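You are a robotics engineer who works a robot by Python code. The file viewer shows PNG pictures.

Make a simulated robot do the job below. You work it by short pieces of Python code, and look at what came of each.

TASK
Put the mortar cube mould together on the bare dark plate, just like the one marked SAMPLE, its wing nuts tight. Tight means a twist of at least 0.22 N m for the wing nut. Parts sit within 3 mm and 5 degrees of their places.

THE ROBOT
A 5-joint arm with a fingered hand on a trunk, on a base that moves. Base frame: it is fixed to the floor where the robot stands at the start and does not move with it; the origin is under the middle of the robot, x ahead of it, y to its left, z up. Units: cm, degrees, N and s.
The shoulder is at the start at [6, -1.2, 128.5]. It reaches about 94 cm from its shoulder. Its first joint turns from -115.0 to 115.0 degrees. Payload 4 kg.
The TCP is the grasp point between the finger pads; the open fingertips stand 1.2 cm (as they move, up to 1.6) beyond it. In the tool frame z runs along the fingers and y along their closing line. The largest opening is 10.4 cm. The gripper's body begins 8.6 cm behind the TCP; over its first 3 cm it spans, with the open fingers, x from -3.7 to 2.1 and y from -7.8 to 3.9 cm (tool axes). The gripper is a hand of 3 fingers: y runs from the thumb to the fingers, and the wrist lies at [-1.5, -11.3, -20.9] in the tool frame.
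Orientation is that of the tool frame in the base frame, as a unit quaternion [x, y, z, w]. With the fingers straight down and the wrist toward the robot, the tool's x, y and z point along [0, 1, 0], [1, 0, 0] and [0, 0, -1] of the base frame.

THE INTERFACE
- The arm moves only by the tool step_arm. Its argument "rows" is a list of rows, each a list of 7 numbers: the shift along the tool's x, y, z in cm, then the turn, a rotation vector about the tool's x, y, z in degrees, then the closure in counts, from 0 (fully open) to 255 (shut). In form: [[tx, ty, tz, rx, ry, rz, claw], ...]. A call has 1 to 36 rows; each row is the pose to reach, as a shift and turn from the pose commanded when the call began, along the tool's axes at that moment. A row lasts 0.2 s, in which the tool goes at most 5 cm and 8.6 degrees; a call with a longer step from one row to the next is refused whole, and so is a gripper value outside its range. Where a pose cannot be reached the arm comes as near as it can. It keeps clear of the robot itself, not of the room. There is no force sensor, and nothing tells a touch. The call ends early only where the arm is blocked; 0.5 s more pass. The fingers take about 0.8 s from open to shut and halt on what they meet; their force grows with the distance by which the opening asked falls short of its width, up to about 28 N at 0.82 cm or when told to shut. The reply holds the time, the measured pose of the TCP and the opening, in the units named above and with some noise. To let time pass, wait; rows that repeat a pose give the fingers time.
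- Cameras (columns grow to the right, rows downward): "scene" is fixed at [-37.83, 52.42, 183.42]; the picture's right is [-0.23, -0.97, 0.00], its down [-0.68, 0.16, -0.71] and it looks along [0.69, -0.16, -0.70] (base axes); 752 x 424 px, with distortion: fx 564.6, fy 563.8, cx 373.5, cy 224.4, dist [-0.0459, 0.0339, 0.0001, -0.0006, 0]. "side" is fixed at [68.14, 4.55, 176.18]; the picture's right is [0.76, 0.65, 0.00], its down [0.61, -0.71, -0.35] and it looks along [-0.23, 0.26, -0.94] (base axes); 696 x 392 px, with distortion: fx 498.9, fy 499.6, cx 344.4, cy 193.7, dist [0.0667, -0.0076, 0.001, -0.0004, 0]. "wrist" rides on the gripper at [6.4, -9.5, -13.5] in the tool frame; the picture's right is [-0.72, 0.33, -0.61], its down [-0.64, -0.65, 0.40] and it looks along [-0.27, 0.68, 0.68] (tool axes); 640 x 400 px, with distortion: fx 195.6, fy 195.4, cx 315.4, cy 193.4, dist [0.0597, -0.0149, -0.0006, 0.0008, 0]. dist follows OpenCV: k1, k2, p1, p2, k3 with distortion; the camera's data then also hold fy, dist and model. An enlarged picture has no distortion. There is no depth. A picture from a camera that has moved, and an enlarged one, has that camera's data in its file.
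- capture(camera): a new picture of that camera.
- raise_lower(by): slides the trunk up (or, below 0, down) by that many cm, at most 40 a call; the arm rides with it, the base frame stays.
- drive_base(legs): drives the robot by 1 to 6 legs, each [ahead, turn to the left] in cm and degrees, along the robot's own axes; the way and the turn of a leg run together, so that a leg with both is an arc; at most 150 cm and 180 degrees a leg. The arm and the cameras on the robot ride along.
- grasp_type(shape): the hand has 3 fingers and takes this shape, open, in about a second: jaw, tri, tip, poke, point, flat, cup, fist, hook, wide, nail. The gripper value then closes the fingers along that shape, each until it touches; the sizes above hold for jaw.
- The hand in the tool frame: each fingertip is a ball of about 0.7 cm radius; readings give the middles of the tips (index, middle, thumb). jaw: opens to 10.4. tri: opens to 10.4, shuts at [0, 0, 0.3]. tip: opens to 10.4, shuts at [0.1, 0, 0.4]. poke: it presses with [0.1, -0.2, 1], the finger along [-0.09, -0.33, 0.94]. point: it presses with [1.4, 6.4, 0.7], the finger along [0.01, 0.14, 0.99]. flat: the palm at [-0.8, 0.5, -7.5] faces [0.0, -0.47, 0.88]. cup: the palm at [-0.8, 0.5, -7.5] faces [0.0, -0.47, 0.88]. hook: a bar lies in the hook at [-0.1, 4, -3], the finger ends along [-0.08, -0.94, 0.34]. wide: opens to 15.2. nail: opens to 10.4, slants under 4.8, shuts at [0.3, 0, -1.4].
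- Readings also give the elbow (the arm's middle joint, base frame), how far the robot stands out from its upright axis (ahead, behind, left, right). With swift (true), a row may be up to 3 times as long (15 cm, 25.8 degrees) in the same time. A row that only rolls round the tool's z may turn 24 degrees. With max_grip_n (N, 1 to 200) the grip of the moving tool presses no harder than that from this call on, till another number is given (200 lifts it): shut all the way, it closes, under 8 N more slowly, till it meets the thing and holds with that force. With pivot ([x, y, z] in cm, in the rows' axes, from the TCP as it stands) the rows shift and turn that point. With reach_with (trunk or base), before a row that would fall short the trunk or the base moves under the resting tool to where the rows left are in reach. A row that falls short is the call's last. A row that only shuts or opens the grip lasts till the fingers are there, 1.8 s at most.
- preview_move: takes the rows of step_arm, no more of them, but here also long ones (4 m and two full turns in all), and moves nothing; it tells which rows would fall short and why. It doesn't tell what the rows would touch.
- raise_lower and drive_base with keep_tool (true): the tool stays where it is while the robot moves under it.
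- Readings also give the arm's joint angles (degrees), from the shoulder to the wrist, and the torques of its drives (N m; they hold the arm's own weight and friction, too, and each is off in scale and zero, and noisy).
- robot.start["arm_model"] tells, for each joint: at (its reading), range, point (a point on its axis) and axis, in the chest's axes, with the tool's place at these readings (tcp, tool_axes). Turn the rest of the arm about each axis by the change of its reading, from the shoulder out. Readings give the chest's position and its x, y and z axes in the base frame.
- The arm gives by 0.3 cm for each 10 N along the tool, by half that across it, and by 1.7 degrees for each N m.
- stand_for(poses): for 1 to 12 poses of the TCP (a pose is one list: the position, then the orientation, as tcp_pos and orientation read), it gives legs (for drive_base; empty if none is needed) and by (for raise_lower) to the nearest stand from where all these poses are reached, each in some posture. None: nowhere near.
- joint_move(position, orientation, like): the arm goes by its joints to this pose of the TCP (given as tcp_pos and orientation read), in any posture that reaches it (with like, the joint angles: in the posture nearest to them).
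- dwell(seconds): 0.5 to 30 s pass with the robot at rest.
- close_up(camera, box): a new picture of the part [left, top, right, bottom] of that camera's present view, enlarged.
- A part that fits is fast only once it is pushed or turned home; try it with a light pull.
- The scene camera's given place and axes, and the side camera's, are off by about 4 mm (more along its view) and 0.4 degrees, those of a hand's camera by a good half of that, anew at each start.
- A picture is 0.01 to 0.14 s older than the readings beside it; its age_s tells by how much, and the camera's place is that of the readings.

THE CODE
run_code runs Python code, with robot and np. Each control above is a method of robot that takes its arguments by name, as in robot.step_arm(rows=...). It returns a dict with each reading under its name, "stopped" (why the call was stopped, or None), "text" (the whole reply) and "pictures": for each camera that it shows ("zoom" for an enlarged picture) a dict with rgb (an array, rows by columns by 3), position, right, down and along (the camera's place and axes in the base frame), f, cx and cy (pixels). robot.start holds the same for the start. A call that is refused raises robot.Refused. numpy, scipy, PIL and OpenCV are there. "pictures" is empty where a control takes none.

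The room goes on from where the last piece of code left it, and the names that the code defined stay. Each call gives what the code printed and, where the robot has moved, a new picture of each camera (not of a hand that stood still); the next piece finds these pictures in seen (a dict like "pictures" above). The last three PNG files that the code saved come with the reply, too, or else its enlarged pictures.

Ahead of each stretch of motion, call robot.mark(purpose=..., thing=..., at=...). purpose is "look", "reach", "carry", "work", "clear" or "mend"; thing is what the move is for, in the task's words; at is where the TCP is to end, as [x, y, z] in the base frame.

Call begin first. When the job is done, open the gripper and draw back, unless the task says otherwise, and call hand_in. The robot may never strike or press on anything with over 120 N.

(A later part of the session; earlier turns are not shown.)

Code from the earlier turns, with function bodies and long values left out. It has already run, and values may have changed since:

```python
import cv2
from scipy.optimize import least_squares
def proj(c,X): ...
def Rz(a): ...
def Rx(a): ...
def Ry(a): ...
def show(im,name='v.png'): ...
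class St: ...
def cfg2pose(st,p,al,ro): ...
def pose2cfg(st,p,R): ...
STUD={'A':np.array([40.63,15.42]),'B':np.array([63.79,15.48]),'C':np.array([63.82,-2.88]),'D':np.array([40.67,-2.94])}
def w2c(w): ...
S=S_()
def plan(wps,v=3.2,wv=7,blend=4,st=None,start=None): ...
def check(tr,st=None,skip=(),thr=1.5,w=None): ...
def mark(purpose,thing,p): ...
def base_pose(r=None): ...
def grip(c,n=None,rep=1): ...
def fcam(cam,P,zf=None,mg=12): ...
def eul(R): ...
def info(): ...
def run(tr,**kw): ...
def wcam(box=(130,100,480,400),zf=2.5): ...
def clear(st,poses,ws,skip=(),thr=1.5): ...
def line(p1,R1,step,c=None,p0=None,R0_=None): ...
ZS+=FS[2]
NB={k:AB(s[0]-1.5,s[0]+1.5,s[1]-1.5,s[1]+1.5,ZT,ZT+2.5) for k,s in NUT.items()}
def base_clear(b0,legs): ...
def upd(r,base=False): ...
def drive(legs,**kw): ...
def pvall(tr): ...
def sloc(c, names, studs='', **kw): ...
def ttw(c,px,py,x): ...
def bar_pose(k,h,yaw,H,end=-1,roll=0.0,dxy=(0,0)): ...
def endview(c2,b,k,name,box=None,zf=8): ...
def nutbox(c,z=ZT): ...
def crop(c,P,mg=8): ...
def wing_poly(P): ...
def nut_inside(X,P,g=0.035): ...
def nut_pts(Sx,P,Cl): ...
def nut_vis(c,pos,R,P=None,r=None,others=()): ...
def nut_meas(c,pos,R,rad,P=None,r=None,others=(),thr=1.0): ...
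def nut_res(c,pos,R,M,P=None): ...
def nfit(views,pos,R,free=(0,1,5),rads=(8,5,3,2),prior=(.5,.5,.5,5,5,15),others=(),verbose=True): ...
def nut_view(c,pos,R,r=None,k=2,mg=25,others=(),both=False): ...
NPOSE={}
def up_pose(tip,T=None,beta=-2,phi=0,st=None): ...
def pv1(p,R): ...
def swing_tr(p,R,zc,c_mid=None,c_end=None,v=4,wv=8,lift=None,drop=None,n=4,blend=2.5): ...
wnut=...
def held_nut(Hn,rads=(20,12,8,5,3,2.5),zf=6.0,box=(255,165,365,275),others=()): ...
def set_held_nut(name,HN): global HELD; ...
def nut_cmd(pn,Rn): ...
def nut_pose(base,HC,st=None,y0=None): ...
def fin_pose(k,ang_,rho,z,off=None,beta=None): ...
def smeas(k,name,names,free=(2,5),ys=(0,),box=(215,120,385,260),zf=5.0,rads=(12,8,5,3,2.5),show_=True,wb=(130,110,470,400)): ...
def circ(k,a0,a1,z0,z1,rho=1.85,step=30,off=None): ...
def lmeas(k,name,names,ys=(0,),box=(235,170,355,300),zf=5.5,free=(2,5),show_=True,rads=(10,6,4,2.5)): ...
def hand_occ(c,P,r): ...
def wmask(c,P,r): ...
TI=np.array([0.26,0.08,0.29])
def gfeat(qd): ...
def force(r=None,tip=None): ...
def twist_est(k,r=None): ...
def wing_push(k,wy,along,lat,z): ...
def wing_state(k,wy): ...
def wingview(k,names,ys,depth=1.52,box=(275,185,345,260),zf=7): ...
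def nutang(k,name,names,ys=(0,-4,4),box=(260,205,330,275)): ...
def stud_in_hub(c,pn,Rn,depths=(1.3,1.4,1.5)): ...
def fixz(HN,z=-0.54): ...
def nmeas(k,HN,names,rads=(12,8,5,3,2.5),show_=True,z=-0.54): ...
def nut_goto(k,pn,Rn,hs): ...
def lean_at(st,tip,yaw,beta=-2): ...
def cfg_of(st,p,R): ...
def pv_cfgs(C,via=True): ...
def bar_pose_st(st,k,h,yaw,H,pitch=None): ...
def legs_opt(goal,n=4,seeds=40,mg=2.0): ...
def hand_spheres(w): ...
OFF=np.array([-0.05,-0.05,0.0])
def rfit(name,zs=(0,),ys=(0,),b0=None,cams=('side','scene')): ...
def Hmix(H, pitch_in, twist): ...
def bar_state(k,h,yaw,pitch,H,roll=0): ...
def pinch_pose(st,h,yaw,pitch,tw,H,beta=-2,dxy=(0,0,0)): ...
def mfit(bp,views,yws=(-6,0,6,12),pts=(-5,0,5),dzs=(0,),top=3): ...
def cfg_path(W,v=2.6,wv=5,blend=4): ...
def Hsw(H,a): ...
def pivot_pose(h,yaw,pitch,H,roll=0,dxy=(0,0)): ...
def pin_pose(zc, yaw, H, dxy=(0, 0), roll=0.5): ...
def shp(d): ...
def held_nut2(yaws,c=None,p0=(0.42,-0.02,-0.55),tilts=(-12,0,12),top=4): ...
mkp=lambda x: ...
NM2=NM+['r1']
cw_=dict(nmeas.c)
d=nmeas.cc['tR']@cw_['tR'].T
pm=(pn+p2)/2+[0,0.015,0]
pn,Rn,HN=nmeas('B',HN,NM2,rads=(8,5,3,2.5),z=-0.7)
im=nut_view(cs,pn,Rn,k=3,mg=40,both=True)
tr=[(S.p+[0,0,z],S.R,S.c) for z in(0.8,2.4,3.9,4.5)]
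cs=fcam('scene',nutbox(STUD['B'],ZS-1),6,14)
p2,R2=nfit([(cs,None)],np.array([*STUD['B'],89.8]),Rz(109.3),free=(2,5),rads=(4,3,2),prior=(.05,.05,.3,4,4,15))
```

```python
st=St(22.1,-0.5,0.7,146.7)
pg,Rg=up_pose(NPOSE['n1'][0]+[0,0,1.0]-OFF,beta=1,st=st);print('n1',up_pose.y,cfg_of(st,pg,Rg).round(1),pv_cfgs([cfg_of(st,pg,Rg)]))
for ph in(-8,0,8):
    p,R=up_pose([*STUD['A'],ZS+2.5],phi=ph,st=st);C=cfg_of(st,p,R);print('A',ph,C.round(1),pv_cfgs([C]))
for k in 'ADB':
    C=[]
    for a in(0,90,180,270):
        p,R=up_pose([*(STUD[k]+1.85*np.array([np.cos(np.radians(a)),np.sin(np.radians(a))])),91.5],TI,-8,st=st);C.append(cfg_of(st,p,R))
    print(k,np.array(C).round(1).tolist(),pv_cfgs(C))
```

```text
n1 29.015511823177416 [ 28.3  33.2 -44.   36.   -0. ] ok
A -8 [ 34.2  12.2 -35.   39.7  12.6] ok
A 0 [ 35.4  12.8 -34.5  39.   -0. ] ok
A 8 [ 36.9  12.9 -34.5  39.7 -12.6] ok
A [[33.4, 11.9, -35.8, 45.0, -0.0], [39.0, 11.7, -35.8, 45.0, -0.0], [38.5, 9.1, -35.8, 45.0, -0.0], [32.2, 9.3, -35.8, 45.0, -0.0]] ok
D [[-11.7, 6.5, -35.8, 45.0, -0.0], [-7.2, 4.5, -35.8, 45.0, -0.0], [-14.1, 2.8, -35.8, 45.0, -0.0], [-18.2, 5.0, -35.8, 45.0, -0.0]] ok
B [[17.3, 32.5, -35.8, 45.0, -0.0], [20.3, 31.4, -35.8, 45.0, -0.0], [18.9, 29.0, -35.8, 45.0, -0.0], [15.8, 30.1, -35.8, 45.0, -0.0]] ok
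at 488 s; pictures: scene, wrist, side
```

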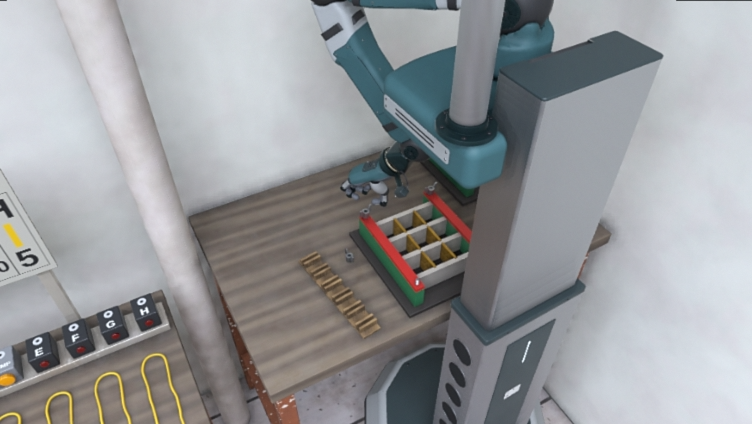

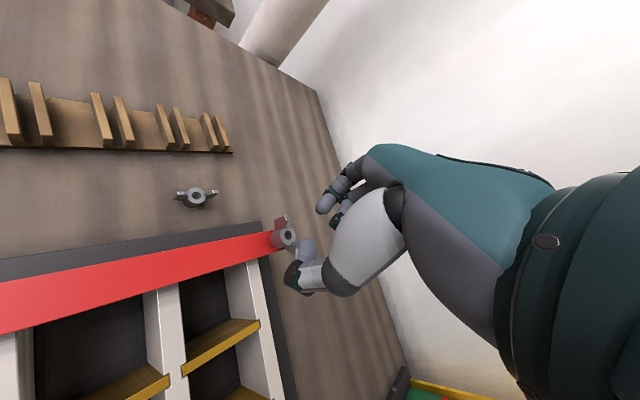

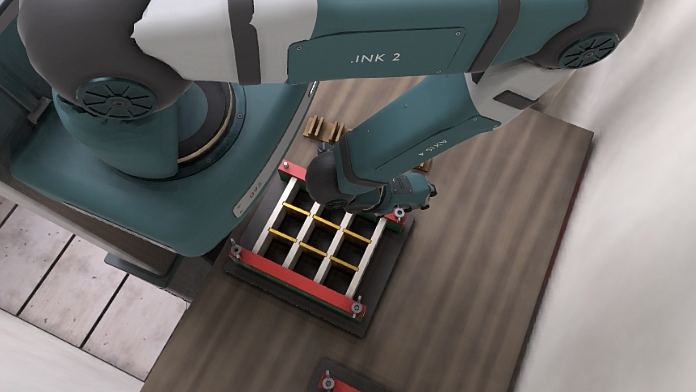

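```python
mark('reach','wing nut',pg)
drive([(-21.0,-1.0)]);info()
vs_=[(fcam(k,nutbox(NPOSE['n1'][0][:2]),6,14),None) for k in('side','scene')]
p1,R1=nfit(vs_,*NPOSE['n1'],free=(0,1,5),rads=(5,3,2));NPOSE['n1']=(p1,R1)
cb=wcam((130,110,470,400),3.0);cc=sloc(cb,NM2,'A')
pg,Rg=up_pose(NPOSE['n1'][0]+[0,0,1.0],beta=0.5);print(up_pose.y,pg)
a0,r0=pose2cfg(S.st,S.p,S.R);a1,r1=pose2cfg(S.st,pg,Rg);cw=w2c(3.3)
Wp=[(np.array([50,19,93.3]),(a0+a1)/2,(r0+r1)/2,cw),(pg+[-2.0,0.3,9.5],a1,r1,cw),(pg+[0,0,6],a1,r1,cw),(pg+[0,0,2.3],a1,r1,cw)]
tr=plan(Wp,v=3.8,wv=7,blend=2.5);check(tr+[(pg+[0,0,z],Rg,cw) for z in(1.5,1,0.5,0)],thr=1.5,skip=('table','n1'));print(pvall(tr))
```

```text
base [16.25 -0.73  0.6 ]
 sync: meas-cmd [-0.15 -0.06  0.1 ] [ 0.08 -0.08 -0.02] planres -0.05
St(22.08,-0.67,h=0.66,z=146.8) planres -0.01
t 489.5 St(22.08,-0.67,h=0.66,z=146.8) p [44.02 14.33 93.64] meas-cmd [-0.15 -0.06  0.1 ] [ 0.08 -0.08 -0.02] w 2.97 q [-31.8  88.1 131.  -78.  -10.6] tq [-0.34 -9.96  3.12 -0.77  0.09] tips [ 0.18  2.16 -1.31 -0.88 -0.26 -4.78  0.15 -2.3  -1.54]
  nut [59.74 22.53 82.08] [2. 0. 0.] sd [0.01 0.   0.28] n [82, 85] inl 164
  sloc inl 330 drot 0.17 dpos 0.16 tcp-cmd [ 0.01 -0.11  0.11]
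29.172976537036092 [59.98 22.21 81.56]
13 rows q [-32.  82.  88. -76. -10.] [-29.  98. 130. -42.  -0.] OK {'plate': (0.24, 12, 25), 'r1': (1.18, 12, 31), 'g2': (1.33, 12, 30)}
every row is in reach
at 489 s; pictures: scene, wrist, side, 2931_zoom.png, 2932_zoom.png, 2933_zoom.png
```

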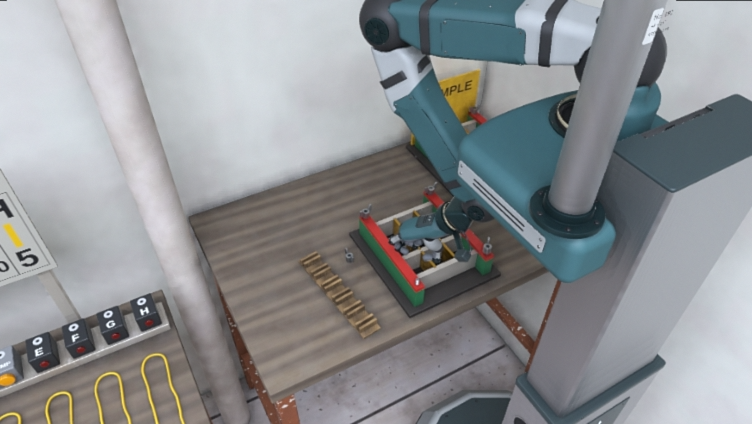

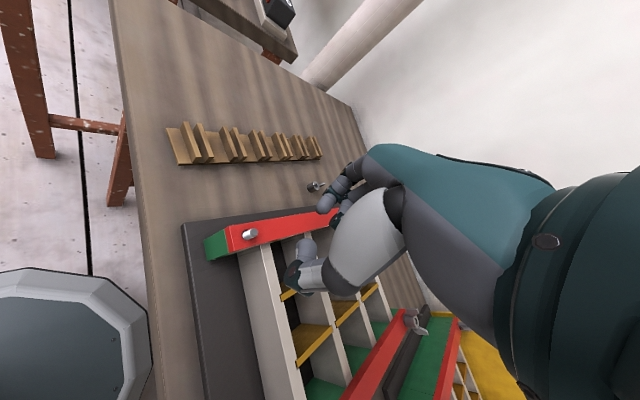

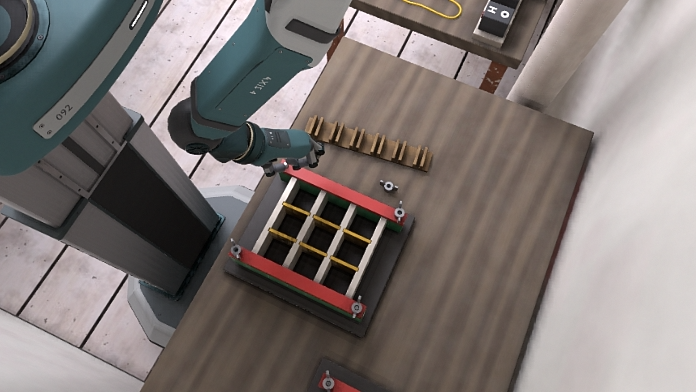

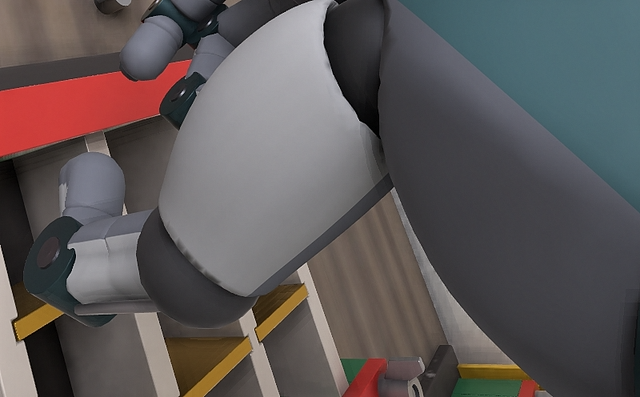

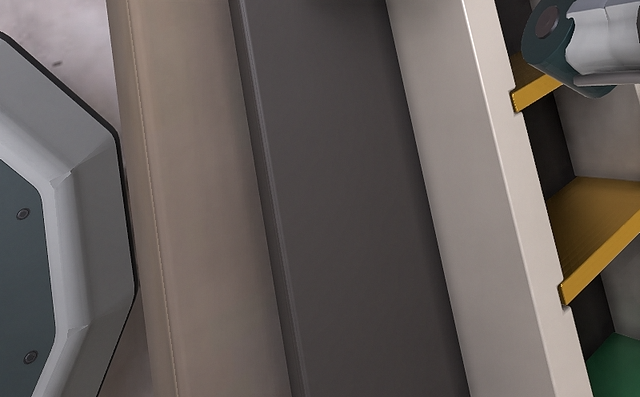

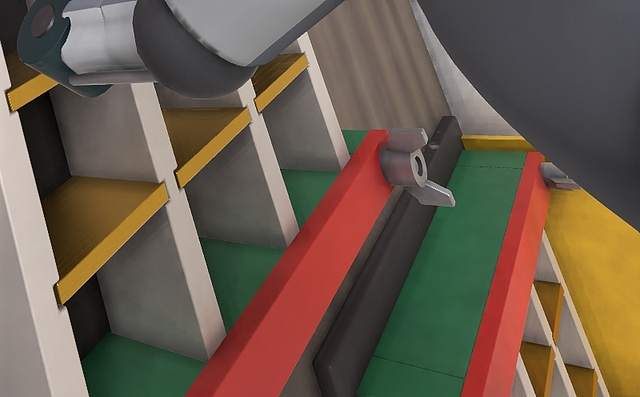

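```python
TG=np.array([0.32,-0.06,-1.52])
pg,Rg=up_pose(NPOSE['n1'][0]+[0,0.12,1.0],beta=0.5);a1,r1=pose2cfg(S.st,pg,Rg)
Wp=[(np.array([50,19,93.3]),(a0+a1)/2,(r0+r1)/2,cw),(pg+[-2.0,0.3,9.5],a1,r1,cw),(pg+[0,0,6],a1,r1,cw),(pg+[0,0,2.2],a1,r1,cw)]
tr=plan(Wp,v=3.8,wv=7,blend=2.5);run(tr);info()
c,(pn,Rn)=wnut(*NPOSE['n1'],free=(0,1,2,5),prior=(.3,.3,.1,5,5,15),box=(235,165,345,275))
h=c['tR'].T@(pn+[0,0,1.0]-c['tp']);print('hub in tool',h,'shift',S.R@(h-TG))
show(nut_view(c,pn,Rn,c['r'],k=1.2,mg=140,both=True))
cb=wcam((130,110,470,400),3.0);cc=sloc(cb,NM2,'');print('shift by mould',NPOSE['n1'][0]+[0,0,1.0]-(cc['tp']+cc['tR']@TG))
```

```text
t 491.8 St(22.11,-0.61,h=0.74,z=146.8) p [59.94 22.4  83.76] meas-cmd [-0.07  0.03  0.18] [-0.07  0.1  -0.09] w 3.1 q [-28.6  94.2  92.6 -43.2   0. ] tq [ -0.6  -12.47  -1.27  -0.66   0.11] tips [ 0.17  2.33 -1.22 -0.88 -0.26 -4.78  0.15 -2.31 -1.47]
  nut [60.78 22.27 80.7 ] [2.2 0.  0. ] sd [0.13 0.01 0.16 0.2 ] n [32] inl 31
hub in tool [-0.64  0.74  2.3 ] shift [ 1.14 -0.46 -3.83]
  sloc inl 108 drot 0.13 dpos 0.28 tcp-cmd [ 0.05 -0.16  0.21]
shift by mould [-0.05  0.04 -2.41]
at 492 s; pictures: scene, wrist, side, v.png
```

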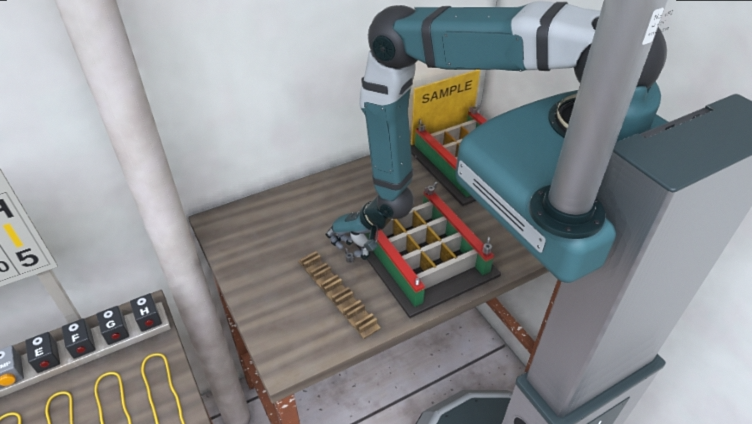

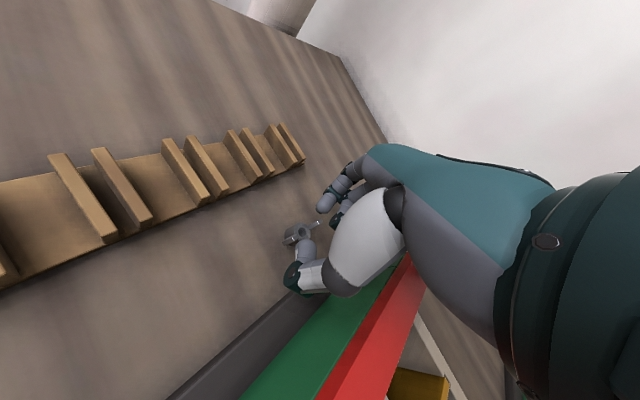

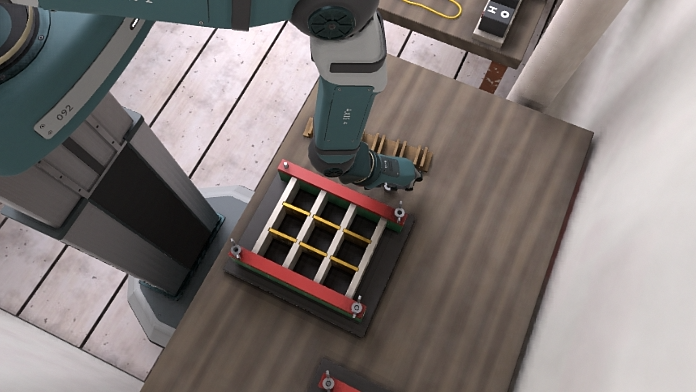

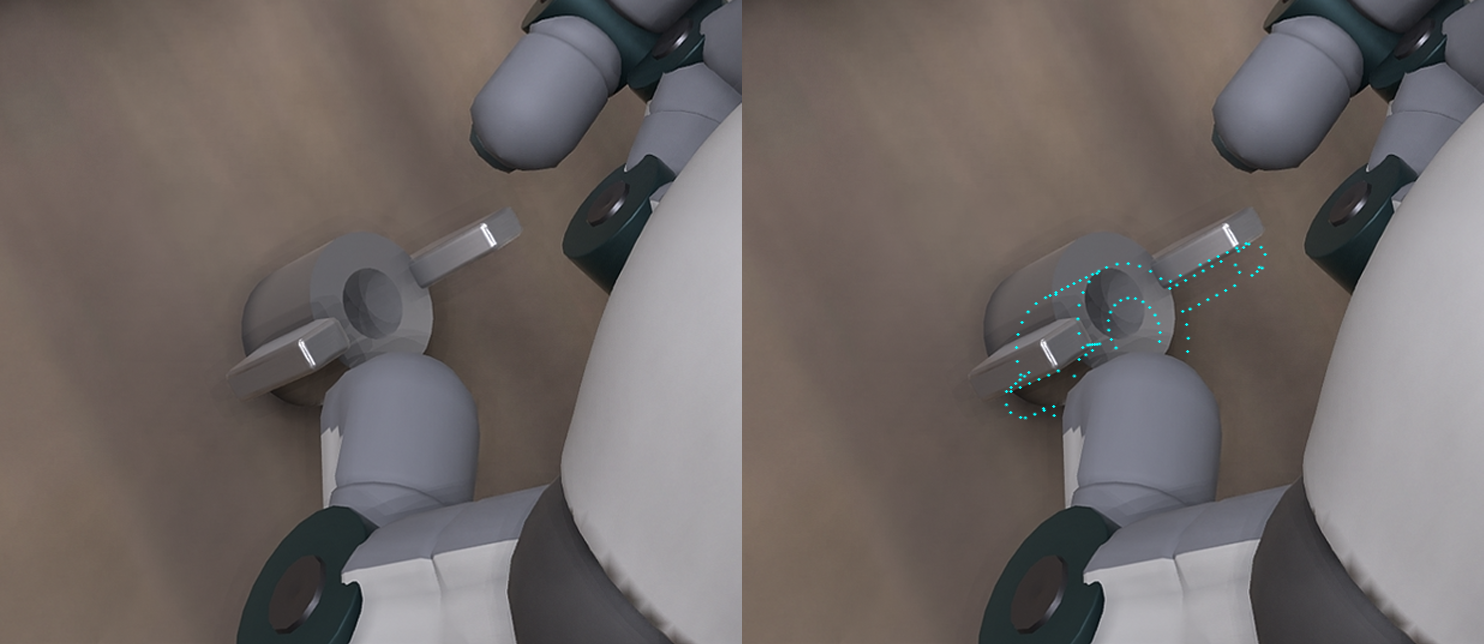

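```python
def recam(c,cc):
    c=dict(c);d=cc['tR']@c['tR'].T;c['R']=c['R']@d.T;c['C']=cc['tp']+d@(c['C']-c['tp']);c['tp'],c['tR']=cc['tp'],cc['tR'];return c
c_=recam(c,cc)
pn,Rn=nfit([(c_,c_['r'])],*NPOSE['n1'],free=(0,1,5),rads=(8,5,3,2.5),prior=(.2,.2,.1,5,5,15))
h=c_['tR'].T@(pn+[0,0,1.0]-c_['tp']);print('hub in tool',h,'shift',S.R@(h-TG))
show(nut_view(c_,pn,Rn,c_['r'],k=1.2,mg=140,both=True))
```

```text
nut [59.71 22.54 82.08] [2.04 0.   0.  ] sd [0.01 0.   0.12] n [100] inl 87
hub in tool [ 0.4  -0.08  0.89] shift [-0.08  0.05 -2.41]
at 492 s; pictures: v.png
```

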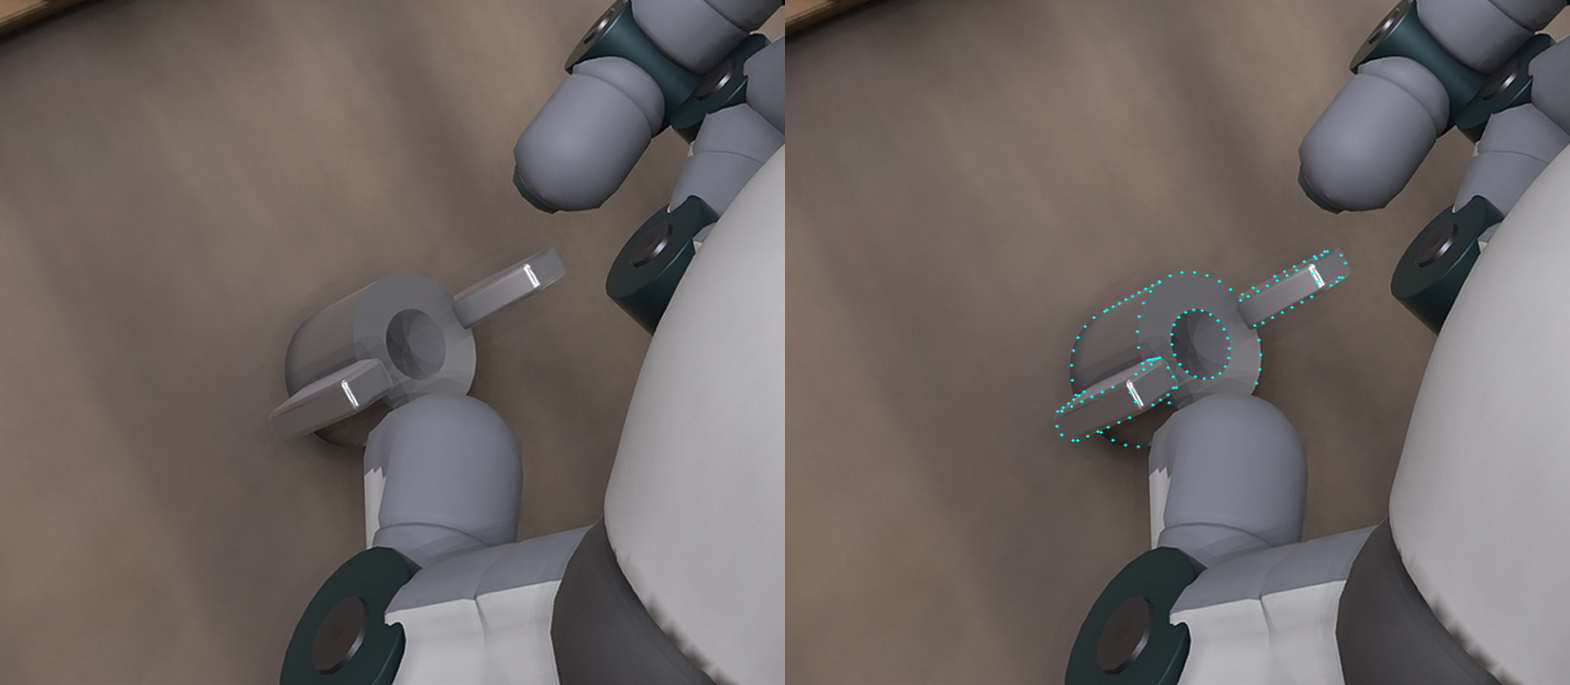

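```python
cs=fcam('scene',[cc['tp']+cc['tR']@[x,y,z] for x in(-2,2) for y in(-6,6) for z in(2,-6)],6,6)
Sp=hand_spheres(3.1)
def drawS(c,idx,k=2):
    im=cv2.resize(c['rgb'],None,fx=k,fy=k,interpolation=cv2.INTER_CUBIC)
    for s in Sp[idx]:
        P=cc['tp']+cc['tR']@s[:3];q=proj(c,P[None])[0];rr=s[3]*np.linalg.norm(proj(c,(P+c['R'][0]*0.1)[None])[0]-q)/0.1
        cv2.circle(im,tuple(((q+0.5)*k).astype(int)),int(rr*k),(255,255,0),1,cv2.LINE_AA)
    return im
print(Sp[13:22].round(1))
im=drawS(cs,[0,13,16,17,22,25],3);q=proj(cs,(cc['tp']+cc['tR']@[0,0,-2])[None])[0]*3;x,y=q.astype(int);show(im[max(0,y-400):y+400,max(0,x-550):x+550],'a.png')
show(drawS(c_,[0,13,16,17,22,25],1),'b.png')
```

```text
[[-0.9 -0.3 -4.7  0.8]
 [-0.9  0.3 -4.5  0.8]
 [-0.9  1.  -4.2  0.9]
 [-0.9  1.6 -4.   1. ]
 [-0.9  1.6 -4.   1. ]
 [-1.   2.  -4.6  1. ]
 [-1.2  2.3 -5.2  1. ]
 [-1.4  2.6 -5.9  1.1]
 [-1.5  3.  -6.5  1.1]]
at 492 s; pictures: a.png, b.png
```

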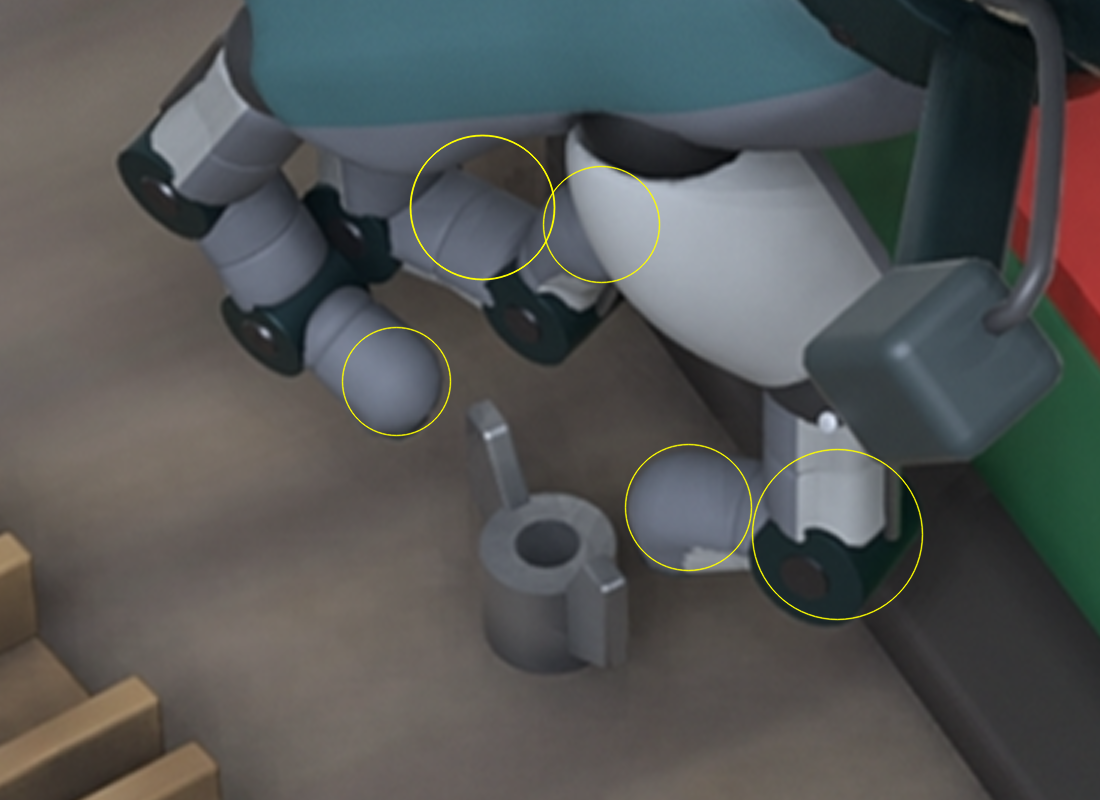

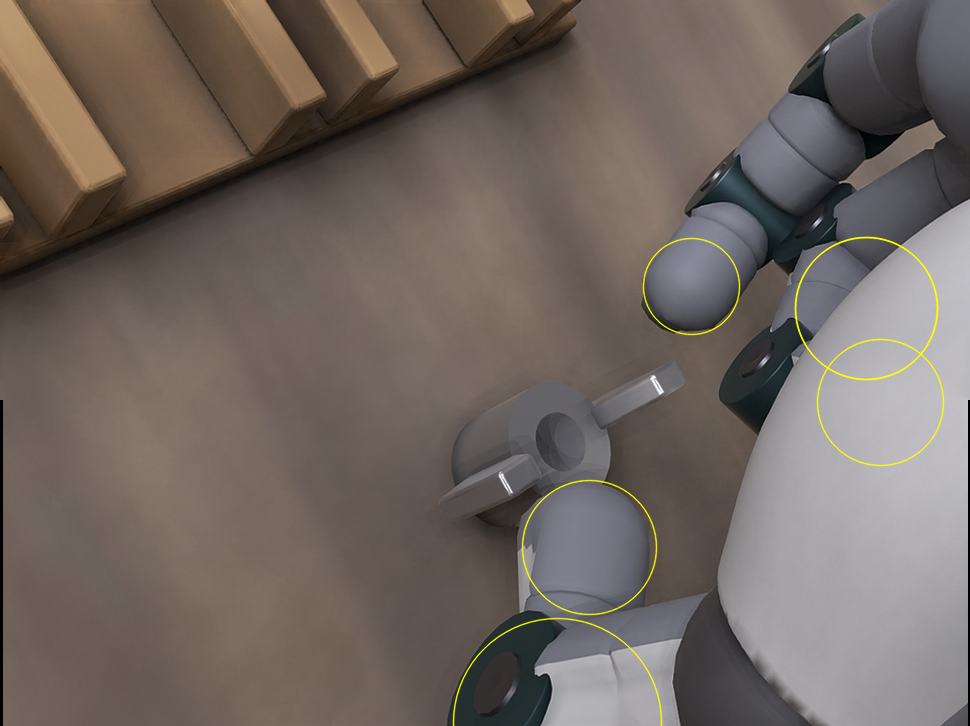

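```python
ox,oy=max(0,x-550),max(0,y-400)
def tri2(ps,pw):
    us=(np.array(ps)+[ox,oy])/3-0.5;uw=np.array(pw,float)
    s=least_squares(lambda t:np.concatenate([proj(cs,(cc['tp']+cc['tR']@t)[None])[0]-us,proj(c_,(cc['tp']+cc['tR']@t)[None])[0]-uw]),np.array([0,0,-3.]));return s.x.round(2),s.fun.round(1)
print('mid DIP cap',tri2((522,322),(758,358)))
print('mid PIP cap',tri2((345,235),(813,220)))
print('idx DIP cap',tri2((260,335),(712,180)))
print('thumb IP cap',tri2((803,577),(500,682)))
print('wing top',tri2((487,412),(668,378)))
```

```text
mid DIP cap (array([-0.19,  0.55, -3.02]), array([-0.1,  0.6,  0.2,  0. ]))
mid PIP cap (array([-0.34,  3.46, -2.98]), array([-0.1,  0.2,  0.1,  0. ]))
idx DIP cap (array([ 0.79,  4.13, -1.64]), array([-0.1,  1.6,  0.7, -0.1]))
thumb IP cap (array([ 0.89, -4.46, -1.99]), array([ 0.2,  0.1,  0. , -0. ]))
wing top (array([-0.34,  1.31, -0.64]), array([ 0.3,  2.6,  1. , -0.2]))
at 492 s; pictures: none, as the robot has not moved
```

```python
from collections import defaultdict
D=defaultdict(list)
for r in S.log:
    if 'fingertips' in r: D[(r.get('shape'),round(r['grip_width']*2)/2)].append(np.array(r['fingertips']).ravel())
for k in sorted(D,key=lambda k:(str(k[0]),k[1])): print(k,len(D[k]),np.mean(D[k],0).round(2))
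```

```text
('jaw', 0.0) 8 [ 0.61  0.61  0.4  -1.03  0.68  0.41 -0.03 -0.85  0.27]
('jaw', 0.5) 36 [ 0.62  0.82  0.39 -1.09  0.88  0.39  0.   -1.2   0.25]
('jaw', 1.0) 9 [ 0.73  1.12  0.36 -1.11  1.14  0.39  0.02 -1.47  0.25]
('jaw', 1.5) 14 [ 0.49  1.43  0.3  -1.16  1.42  0.4  -0.03 -1.65  0.31]
('jaw', 2.0) 9 [ 0.59  1.59  0.35 -1.1   1.65  0.37 -0.03 -1.7   0.3 ]
('jaw', 2.5) 2 [ 0.56  1.85  0.4  -1.12  1.84  0.41  0.04 -1.96  0.32]
('jaw', 3.0) 10 [ 0.59  2.18  0.39 -1.12  2.15  0.4  -0.   -2.29  0.27]
('jaw', 4.0) 7 [ 0.57  2.96  0.37 -1.08  2.94  0.39  0.01 -2.81  0.31]
('jaw', 4.5) 18 [ 0.66  2.88  0.37 -1.09  2.94  0.36  0.01 -2.98  0.3 ]
('jaw', 5.0) 1 [ 0.59  3.2   0.35 -1.1   3.33  0.43  0.02 -3.29  0.27]
('jaw', 6.0) 3 [ 0.57  3.59  0.38 -1.09  3.75  0.39  0.   -4.09  0.28]
('jaw', 9.5) 2 [ 0.58  5.8   0.31 -1.12  5.61  0.38 -0.02 -5.86  0.12]
('jaw', 10.5) 1 [ 0.7   5.87  0.34 -1.14  5.92  0.36 -0.06 -5.89  0.27]
('nail', 1.0) 14 [ 0.3   1.27 -1.35 -0.92 -0.22 -5.82  0.28 -1.51 -1.5 ]
('nail', 1.5) 22 [ 0.3   1.43 -1.32 -0.9  -0.24 -5.84  0.18 -1.62 -1.46]
('nail', 2.0) 2 [ 0.29  1.62 -1.42 -0.92 -0.3  -5.09  0.13 -1.72 -1.59]
('nail', 2.5) 1 [ 0.23  1.82 -1.46 -0.96 -0.45 -4.8   0.19 -1.99 -1.57]
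('nail', 3.0) 18 [ 0.19  2.26 -1.36 -0.88 -0.36 -4.72  0.18 -2.3  -1.51]
('nail', 3.5) 3 [ 0.17  2.36 -1.37 -0.85 -0.38 -4.72  0.15 -2.46 -1.5 ]
('nail', 9.0) 2 [-0.01  5.19  0.33 -0.88 -0.36 -4.68  0.04 -5.86  0.14]
('nail', 9.5) 4 [ 0.02  5.37  0.29 -0.88 -0.37 -4.67  0.   -5.88  0.18]
('nail', 10.0) 2 [ 0.06  5.44  0.37 -0.87 -0.35 -4.68 -0.01 -5.97  0.15]
('nail', 10.5) 1 [-0.05  5.95  0.21 -0.87 -0.35 -4.68 -0.01 -5.97  0.15]
('poke', 0.0) 12 [ 0.24  0.04  0.3  -0.9  -0.4  -4.6   0.61 -0.28 -4.11]
('tip', 1.0) 1 [ 0.12  0.67  0.29 -0.88 -0.36 -5.3   0.   -0.86  0.11]
('tip', 2.0) 2 [ 0.21  1.38  0.33 -0.95 -0.24 -5.78  0.06 -1.69  0.13]
('tip', 4.0) 1 [ 0.05  2.72  0.35 -0.88 -0.37 -4.68  0.08 -2.69  0.28]
('tip', 5.0) 24 [ 0.03  3.17  0.42 -0.9  -0.3  -5.75  0.01 -3.37  0.31]
('tip', 6.5) 4 [-0.06  3.94  0.4  -0.94 -0.39 -4.72  0.04 -3.99  0.3 ]
('tip', 7.0) 12 [-0.01  4.01  0.4  -0.91 -0.39 -4.74  0.04 -4.14  0.28]
('tip', 9.5) 1 [ 0.11  5.31  0.44 -0.94 -0.28 -4.23  0.   -5.86  0.09]
('tip', 10.5) 2 [ 0.04  5.82  0.3  -0.89 -0.35 -4.44 -0.06 -5.89  0.27]
at 492 s; pictures: none, as the robot has not moved
```

```python
OFFL=cc['tp']-S.p+(np.array([*NPOSE['n1'][0]])-pn);print(OFFL)
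TGT=np.array([0.16,-0.08,0.26])
pg,Rg=up_pose(NPOSE['n1'][0]+[0,0,1.0]-OFFL,T=TGT,beta=-1);print(pg,up_pose.y,pg-S.p)
NAILM=False
print('open',clear(S.st,[(pg+[0,0,2.9],Rg)],[10.4],thr=2.5));print('narrow',clear(S.st,[(pg+[0,0,z],Rg) for z in(2.5,2,1,0)],[3.3]*4,thr=2.5,skip=('n1',)))
NAILM=True
run(line(pg+[0,0,2.9],Rg,1.6))
r=robot.grasp_type(shape='tip');upd(r);S.c=0;print(r['fingertips'],r['grip_width'])
cw=w2c(3.3)
run([(pg+[0,0,z],Rg,cw) for z in(2.8,2.65,2.45,2.25)]);info()
cb=wcam((130,110,470,400),3.0);cc=sloc(cb,NM2,'')
c=recam(wcam((235,165,345,275),6.0),cc)
pn,Rn=nfit([(c,c['r'])],*NPOSE['n1'],free=(0,1,5),rads=(8,5,3,2.5),prior=(.2,.2,.1,5,5,15))
h=c['tR'].T@(pn+[0,0,1.0]-c['tp']);print('hub in tool',h,'shift',S.R@(h-TGT))
show(nut_view(c,pn,Rn,c['r'],k=1.2,mg=200,both=True))
```

```text
[ 0.08 -0.17  0.21]
[59.81 22.6  83.13] 29.679749355207036 [-0.13  0.2  -0.63]
open {'rack': (2.29, 0, 0), 'plate': (1.84, 0, 22), 'g2': (1.94, 0, 25), 'r1': (1.94, 0, 26)}
narrow {'table': (0.01, 3, 22), 'plate': (1.58, 3, 23), 'r1': (1.87, 3, 30), 'g2': (2.17, 3, 30)}
[[-0.02, 5.86, 0.17], [-0.88, -0.26, -4.78], [0.14, -5.71, 0.24]] 9.34
t 495.9 St(22.12,-0.62,h=0.74,z=146.8) p [59.81 22.6  85.38] meas-cmd [-0.1   0.    0.04] [-0.   0.2 -0.1] w 3.3 q [-28.9  92.   96.  -45.8   0. ] tq [ -0.4  -12.59  -1.43  -0.68   0.14] tips [ 0.02  2.26  0.37 -0.88 -0.26 -4.78 -0.02 -2.46  0.25]
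  sloc inl 146 drot 0.25 dpos 0.14 tcp-cmd [ 0.04 -0.15  0.22]
  nut [59.7  22.55 82.08] [1.78 0.   0.  ] sd [0.01 0.   0.2 ] n [86] inl 79
hub in tool [ 0.15 -0.1   2.52] shift [ 0.02  0.   -2.26]
at 496 s; pictures: scene, wrist, side, v.png
```

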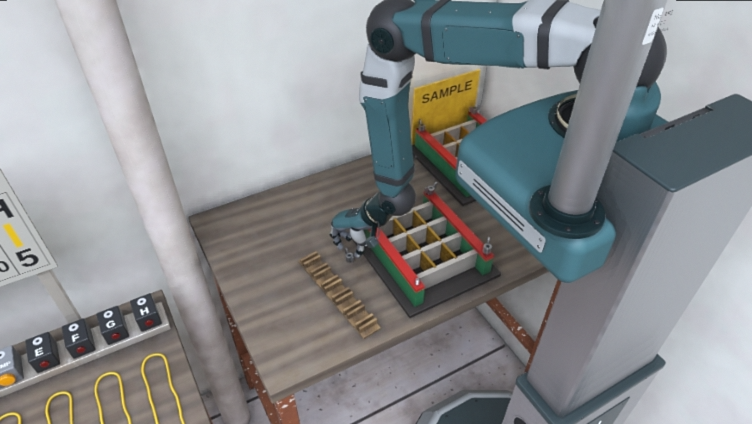

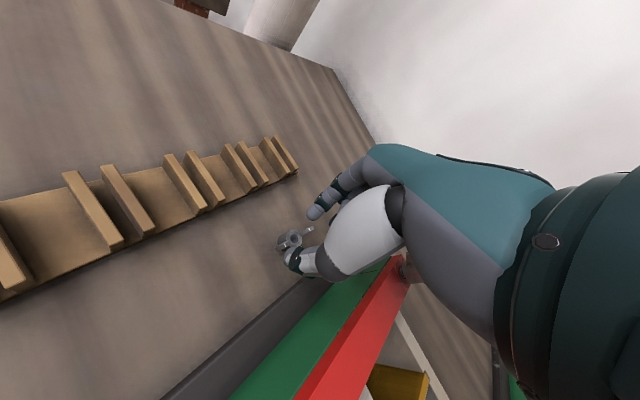

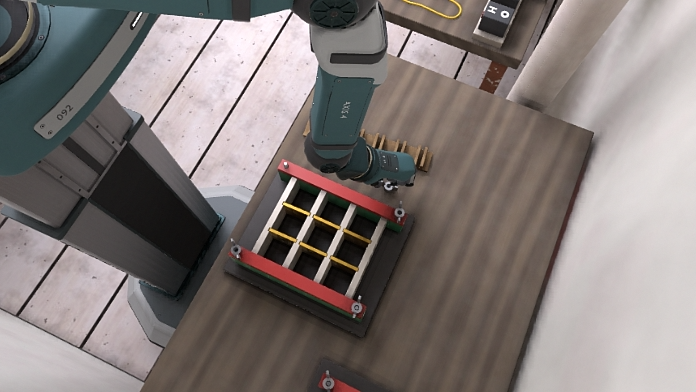

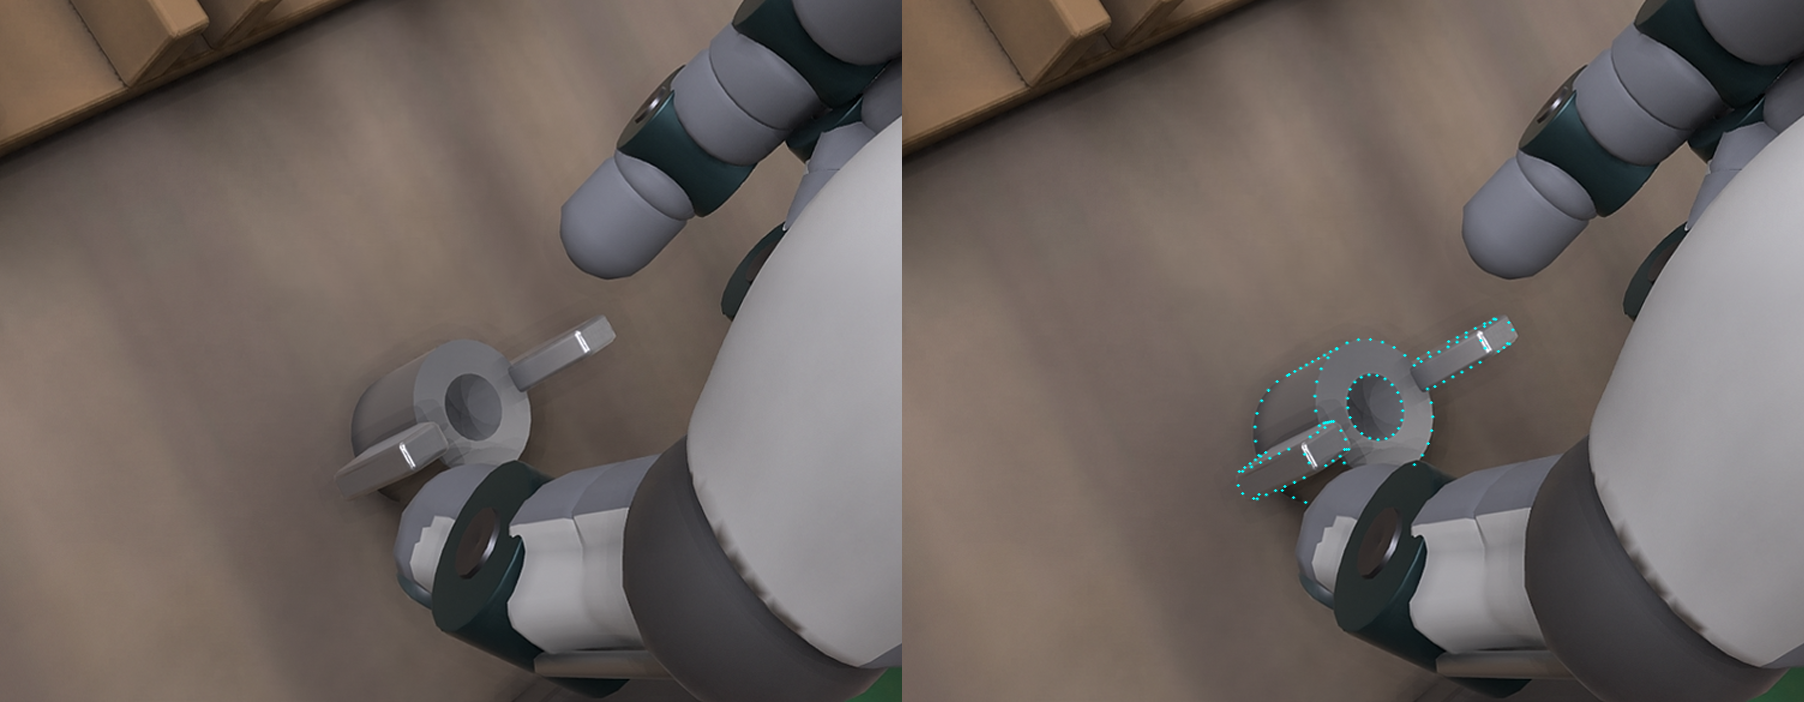

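```python
TGT=np.array([0.11,-0.1,0.27])
p1=S.p+S.R@(h-TGT);al0,ro0=pose2cfg(S.st,S.p,S.R);R1=cfg2pose(S.st,p1,al0,ro0)[0]
run([(S.p+(p1-S.p)*[1,1,t],R1,S.c) for t in(0.3,0.62,0.88,1)]);info()
cb=wcam((130,110,470,400),3.0);cc=sloc(cb,NM2,'')
c=recam(wcam((245,165,355,275),6.0),cc)
pn,Rn=nfit([(c,c['r'])],*NPOSE['n1'],free=(0,1,5),rads=(8,5,3,2.5),prior=(.2,.2,.1,5,5,15))
h=c['tR'].T@(pn+[0,0,1.0]-c['tp']);print('hub in tool',h,'shift',S.R@(h-TGT))
show(nut_view(c,pn,Rn,c['r'],k=1.2,mg=200,both=True))
```

```text
t 496.9 St(22.12,-0.62,h=0.74,z=146.8) p [59.82 22.66 83.13] meas-cmd [-0.11  0.02  0.11] [-0.08  0.1  -0.01] w 3.3 q [-29.   95.8  91.6 -45.1   0. ] tq [ -0.25 -12.56  -1.    -0.73   0.11] tips [ 0.02  2.26  0.37 -0.88 -0.26 -4.78 -0.02 -2.46  0.25]
  sloc inl 97 drot 0.40 dpos 0.16 tcp-cmd [ 0.08 -0.12  0.2 ]
  nut [59.76 22.54 82.08] [1.84 0.   0.  ] sd [0.01 0.   0.14] n [100] inl 94
hub in tool [ 0.08 -0.13  0.26] shift [-0.01 -0.04  0.01]
at 497 s; pictures: scene, wrist, side, v.png
```

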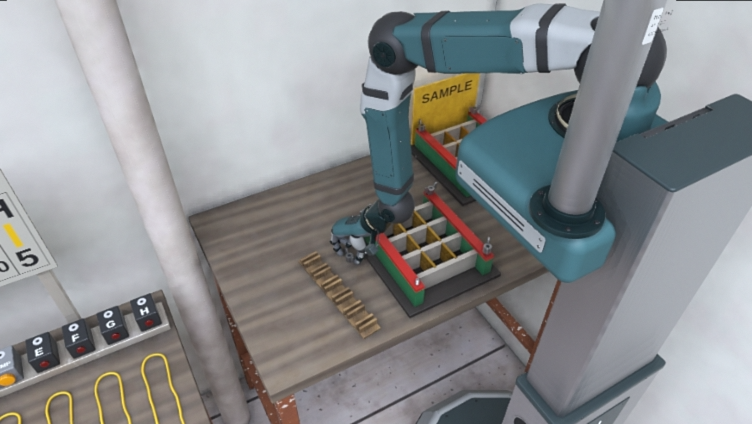

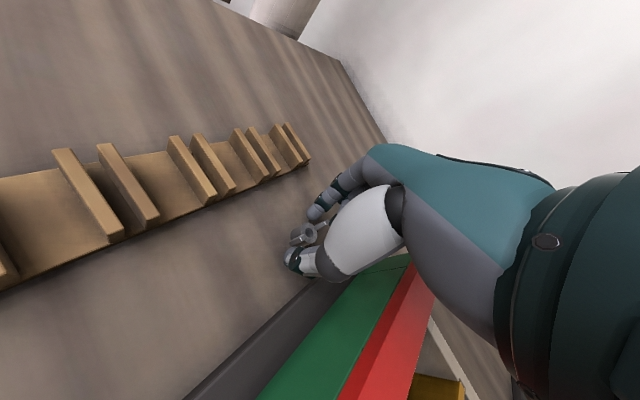

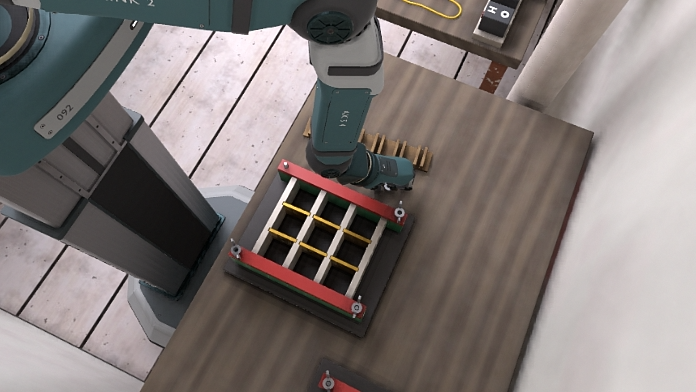

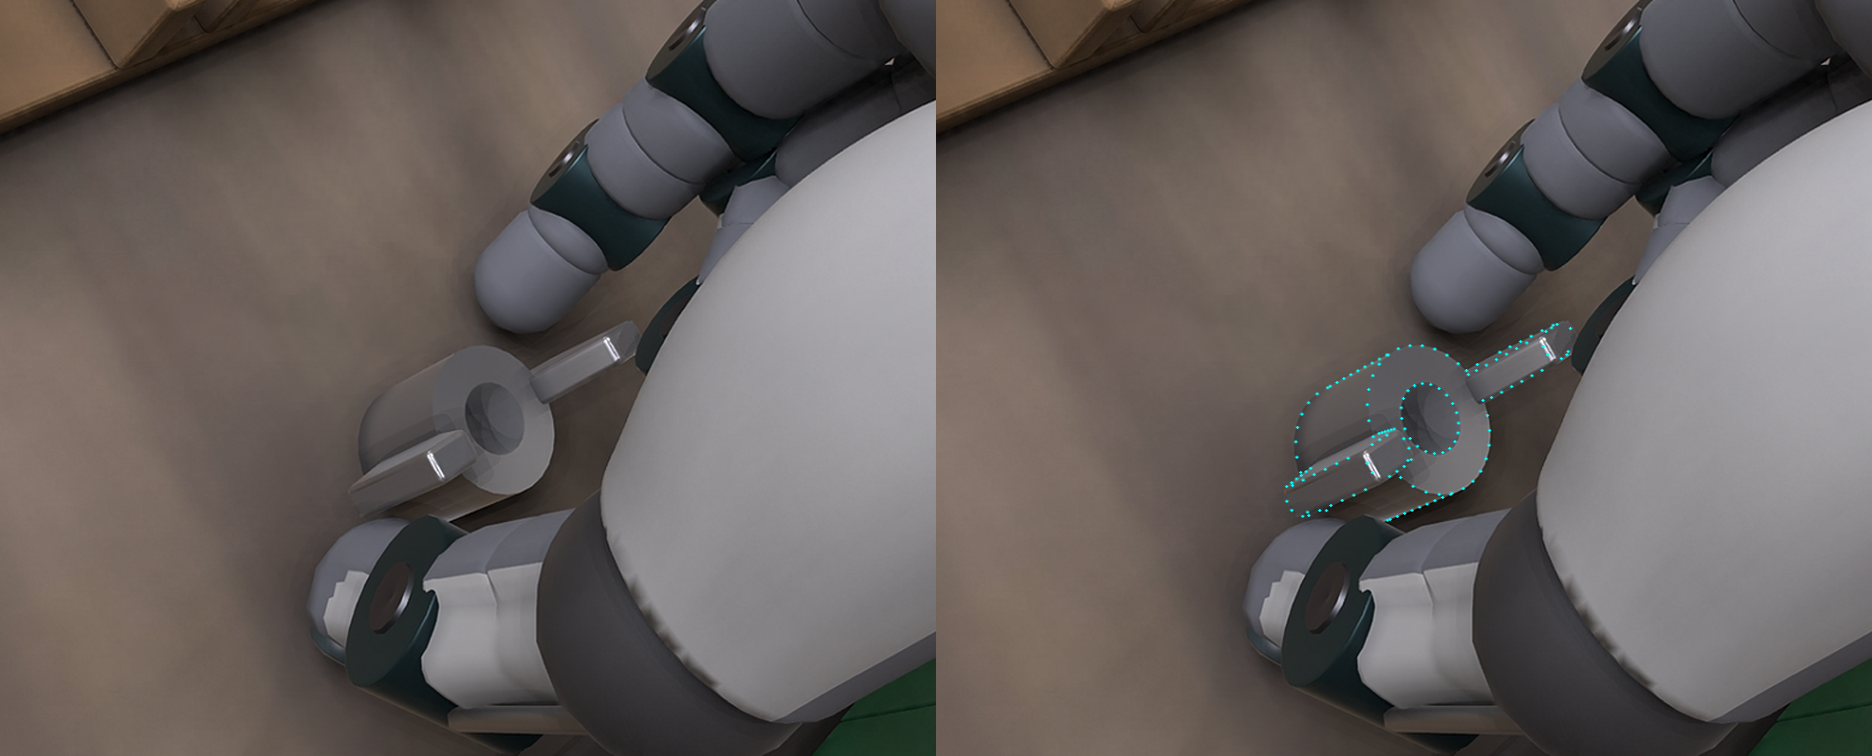

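```python
grip(255,7);info()
def held_nut3(yaws,p0,c=None,tilts=((0,0),(8,0),(-8,0),(0,8),(0,-8)),top=3,box=(245,165,355,275)):
    c=c or wcam(box,6.0);res=[]
    for y in yaws:
        for tx,ty in tilts:
            Rt=Rx(tx)@Ry(ty)@S.R.T@Rz(y);pt=np.array(p0)-Rt[:,2]
            try: ps=nfit([(c,c['r'])],c['tp']+c['tR']@pt,c['tR']@Rt,free=range(6),rads=(14,10,6,4,2.5),prior=(.2,.2,.2,6,6,15),verbose=False)
            except Exception: continue
            res.append((nfit.inl,ps))
    res.sort(key=lambda x:-x[0])
    for n,(pn,Rn) in res[:top]: print(n,pn,eul(Rn),'base in tool',c['tR'].T@(pn-c['tp']),'axis',c['tR'].T@Rn[:,2])
    pn,Rn=res[0][1];return c,pn,Rn,(c['tR'].T@(pn-c['tp']),c['tR'].T@Rn)
c,pn,Rn,HN=held_nut3((0,-8,-16),TGT)
show(nut_view(c,pn,Rn,c['r'],k=1.2,mg=200,both=True))
```

```text
t 498.2 St(22.12,-0.62,h=0.74,z=146.8) p [59.82 22.66 83.13] meas-cmd [-0.11  0.02  0.1 ] [-0.08  0.1  -0.01] w 1.32 q [-29.   95.8  91.5 -45.1   0.1] tq [ -0.44 -12.3   -1.6   -0.67   0.11] tips [ 0.07  1.17  0.41 -0.85 -0.36 -4.96  0.01 -1.72  0.29]
68 [59.49 22.69 82.14] [-5.61 -0.58  0.91] base in tool [ 0.21 -0.21  1.13] axis [-0.01 -0.   -1.  ]
55 [59.58 22.68 82.03] [-4.62 -0.66 -0.01] base in tool [ 0.15 -0.14  1.24] axis [ 0.01  0.   -1.  ]
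55 [59.54 22.68 82.04] [-4.64  0.38 -0.23] base in tool [ 0.17 -0.17  1.23] axis [ 0.    0.02 -1.  ]
at 498 s; pictures: scene, wrist, side, v.png
```

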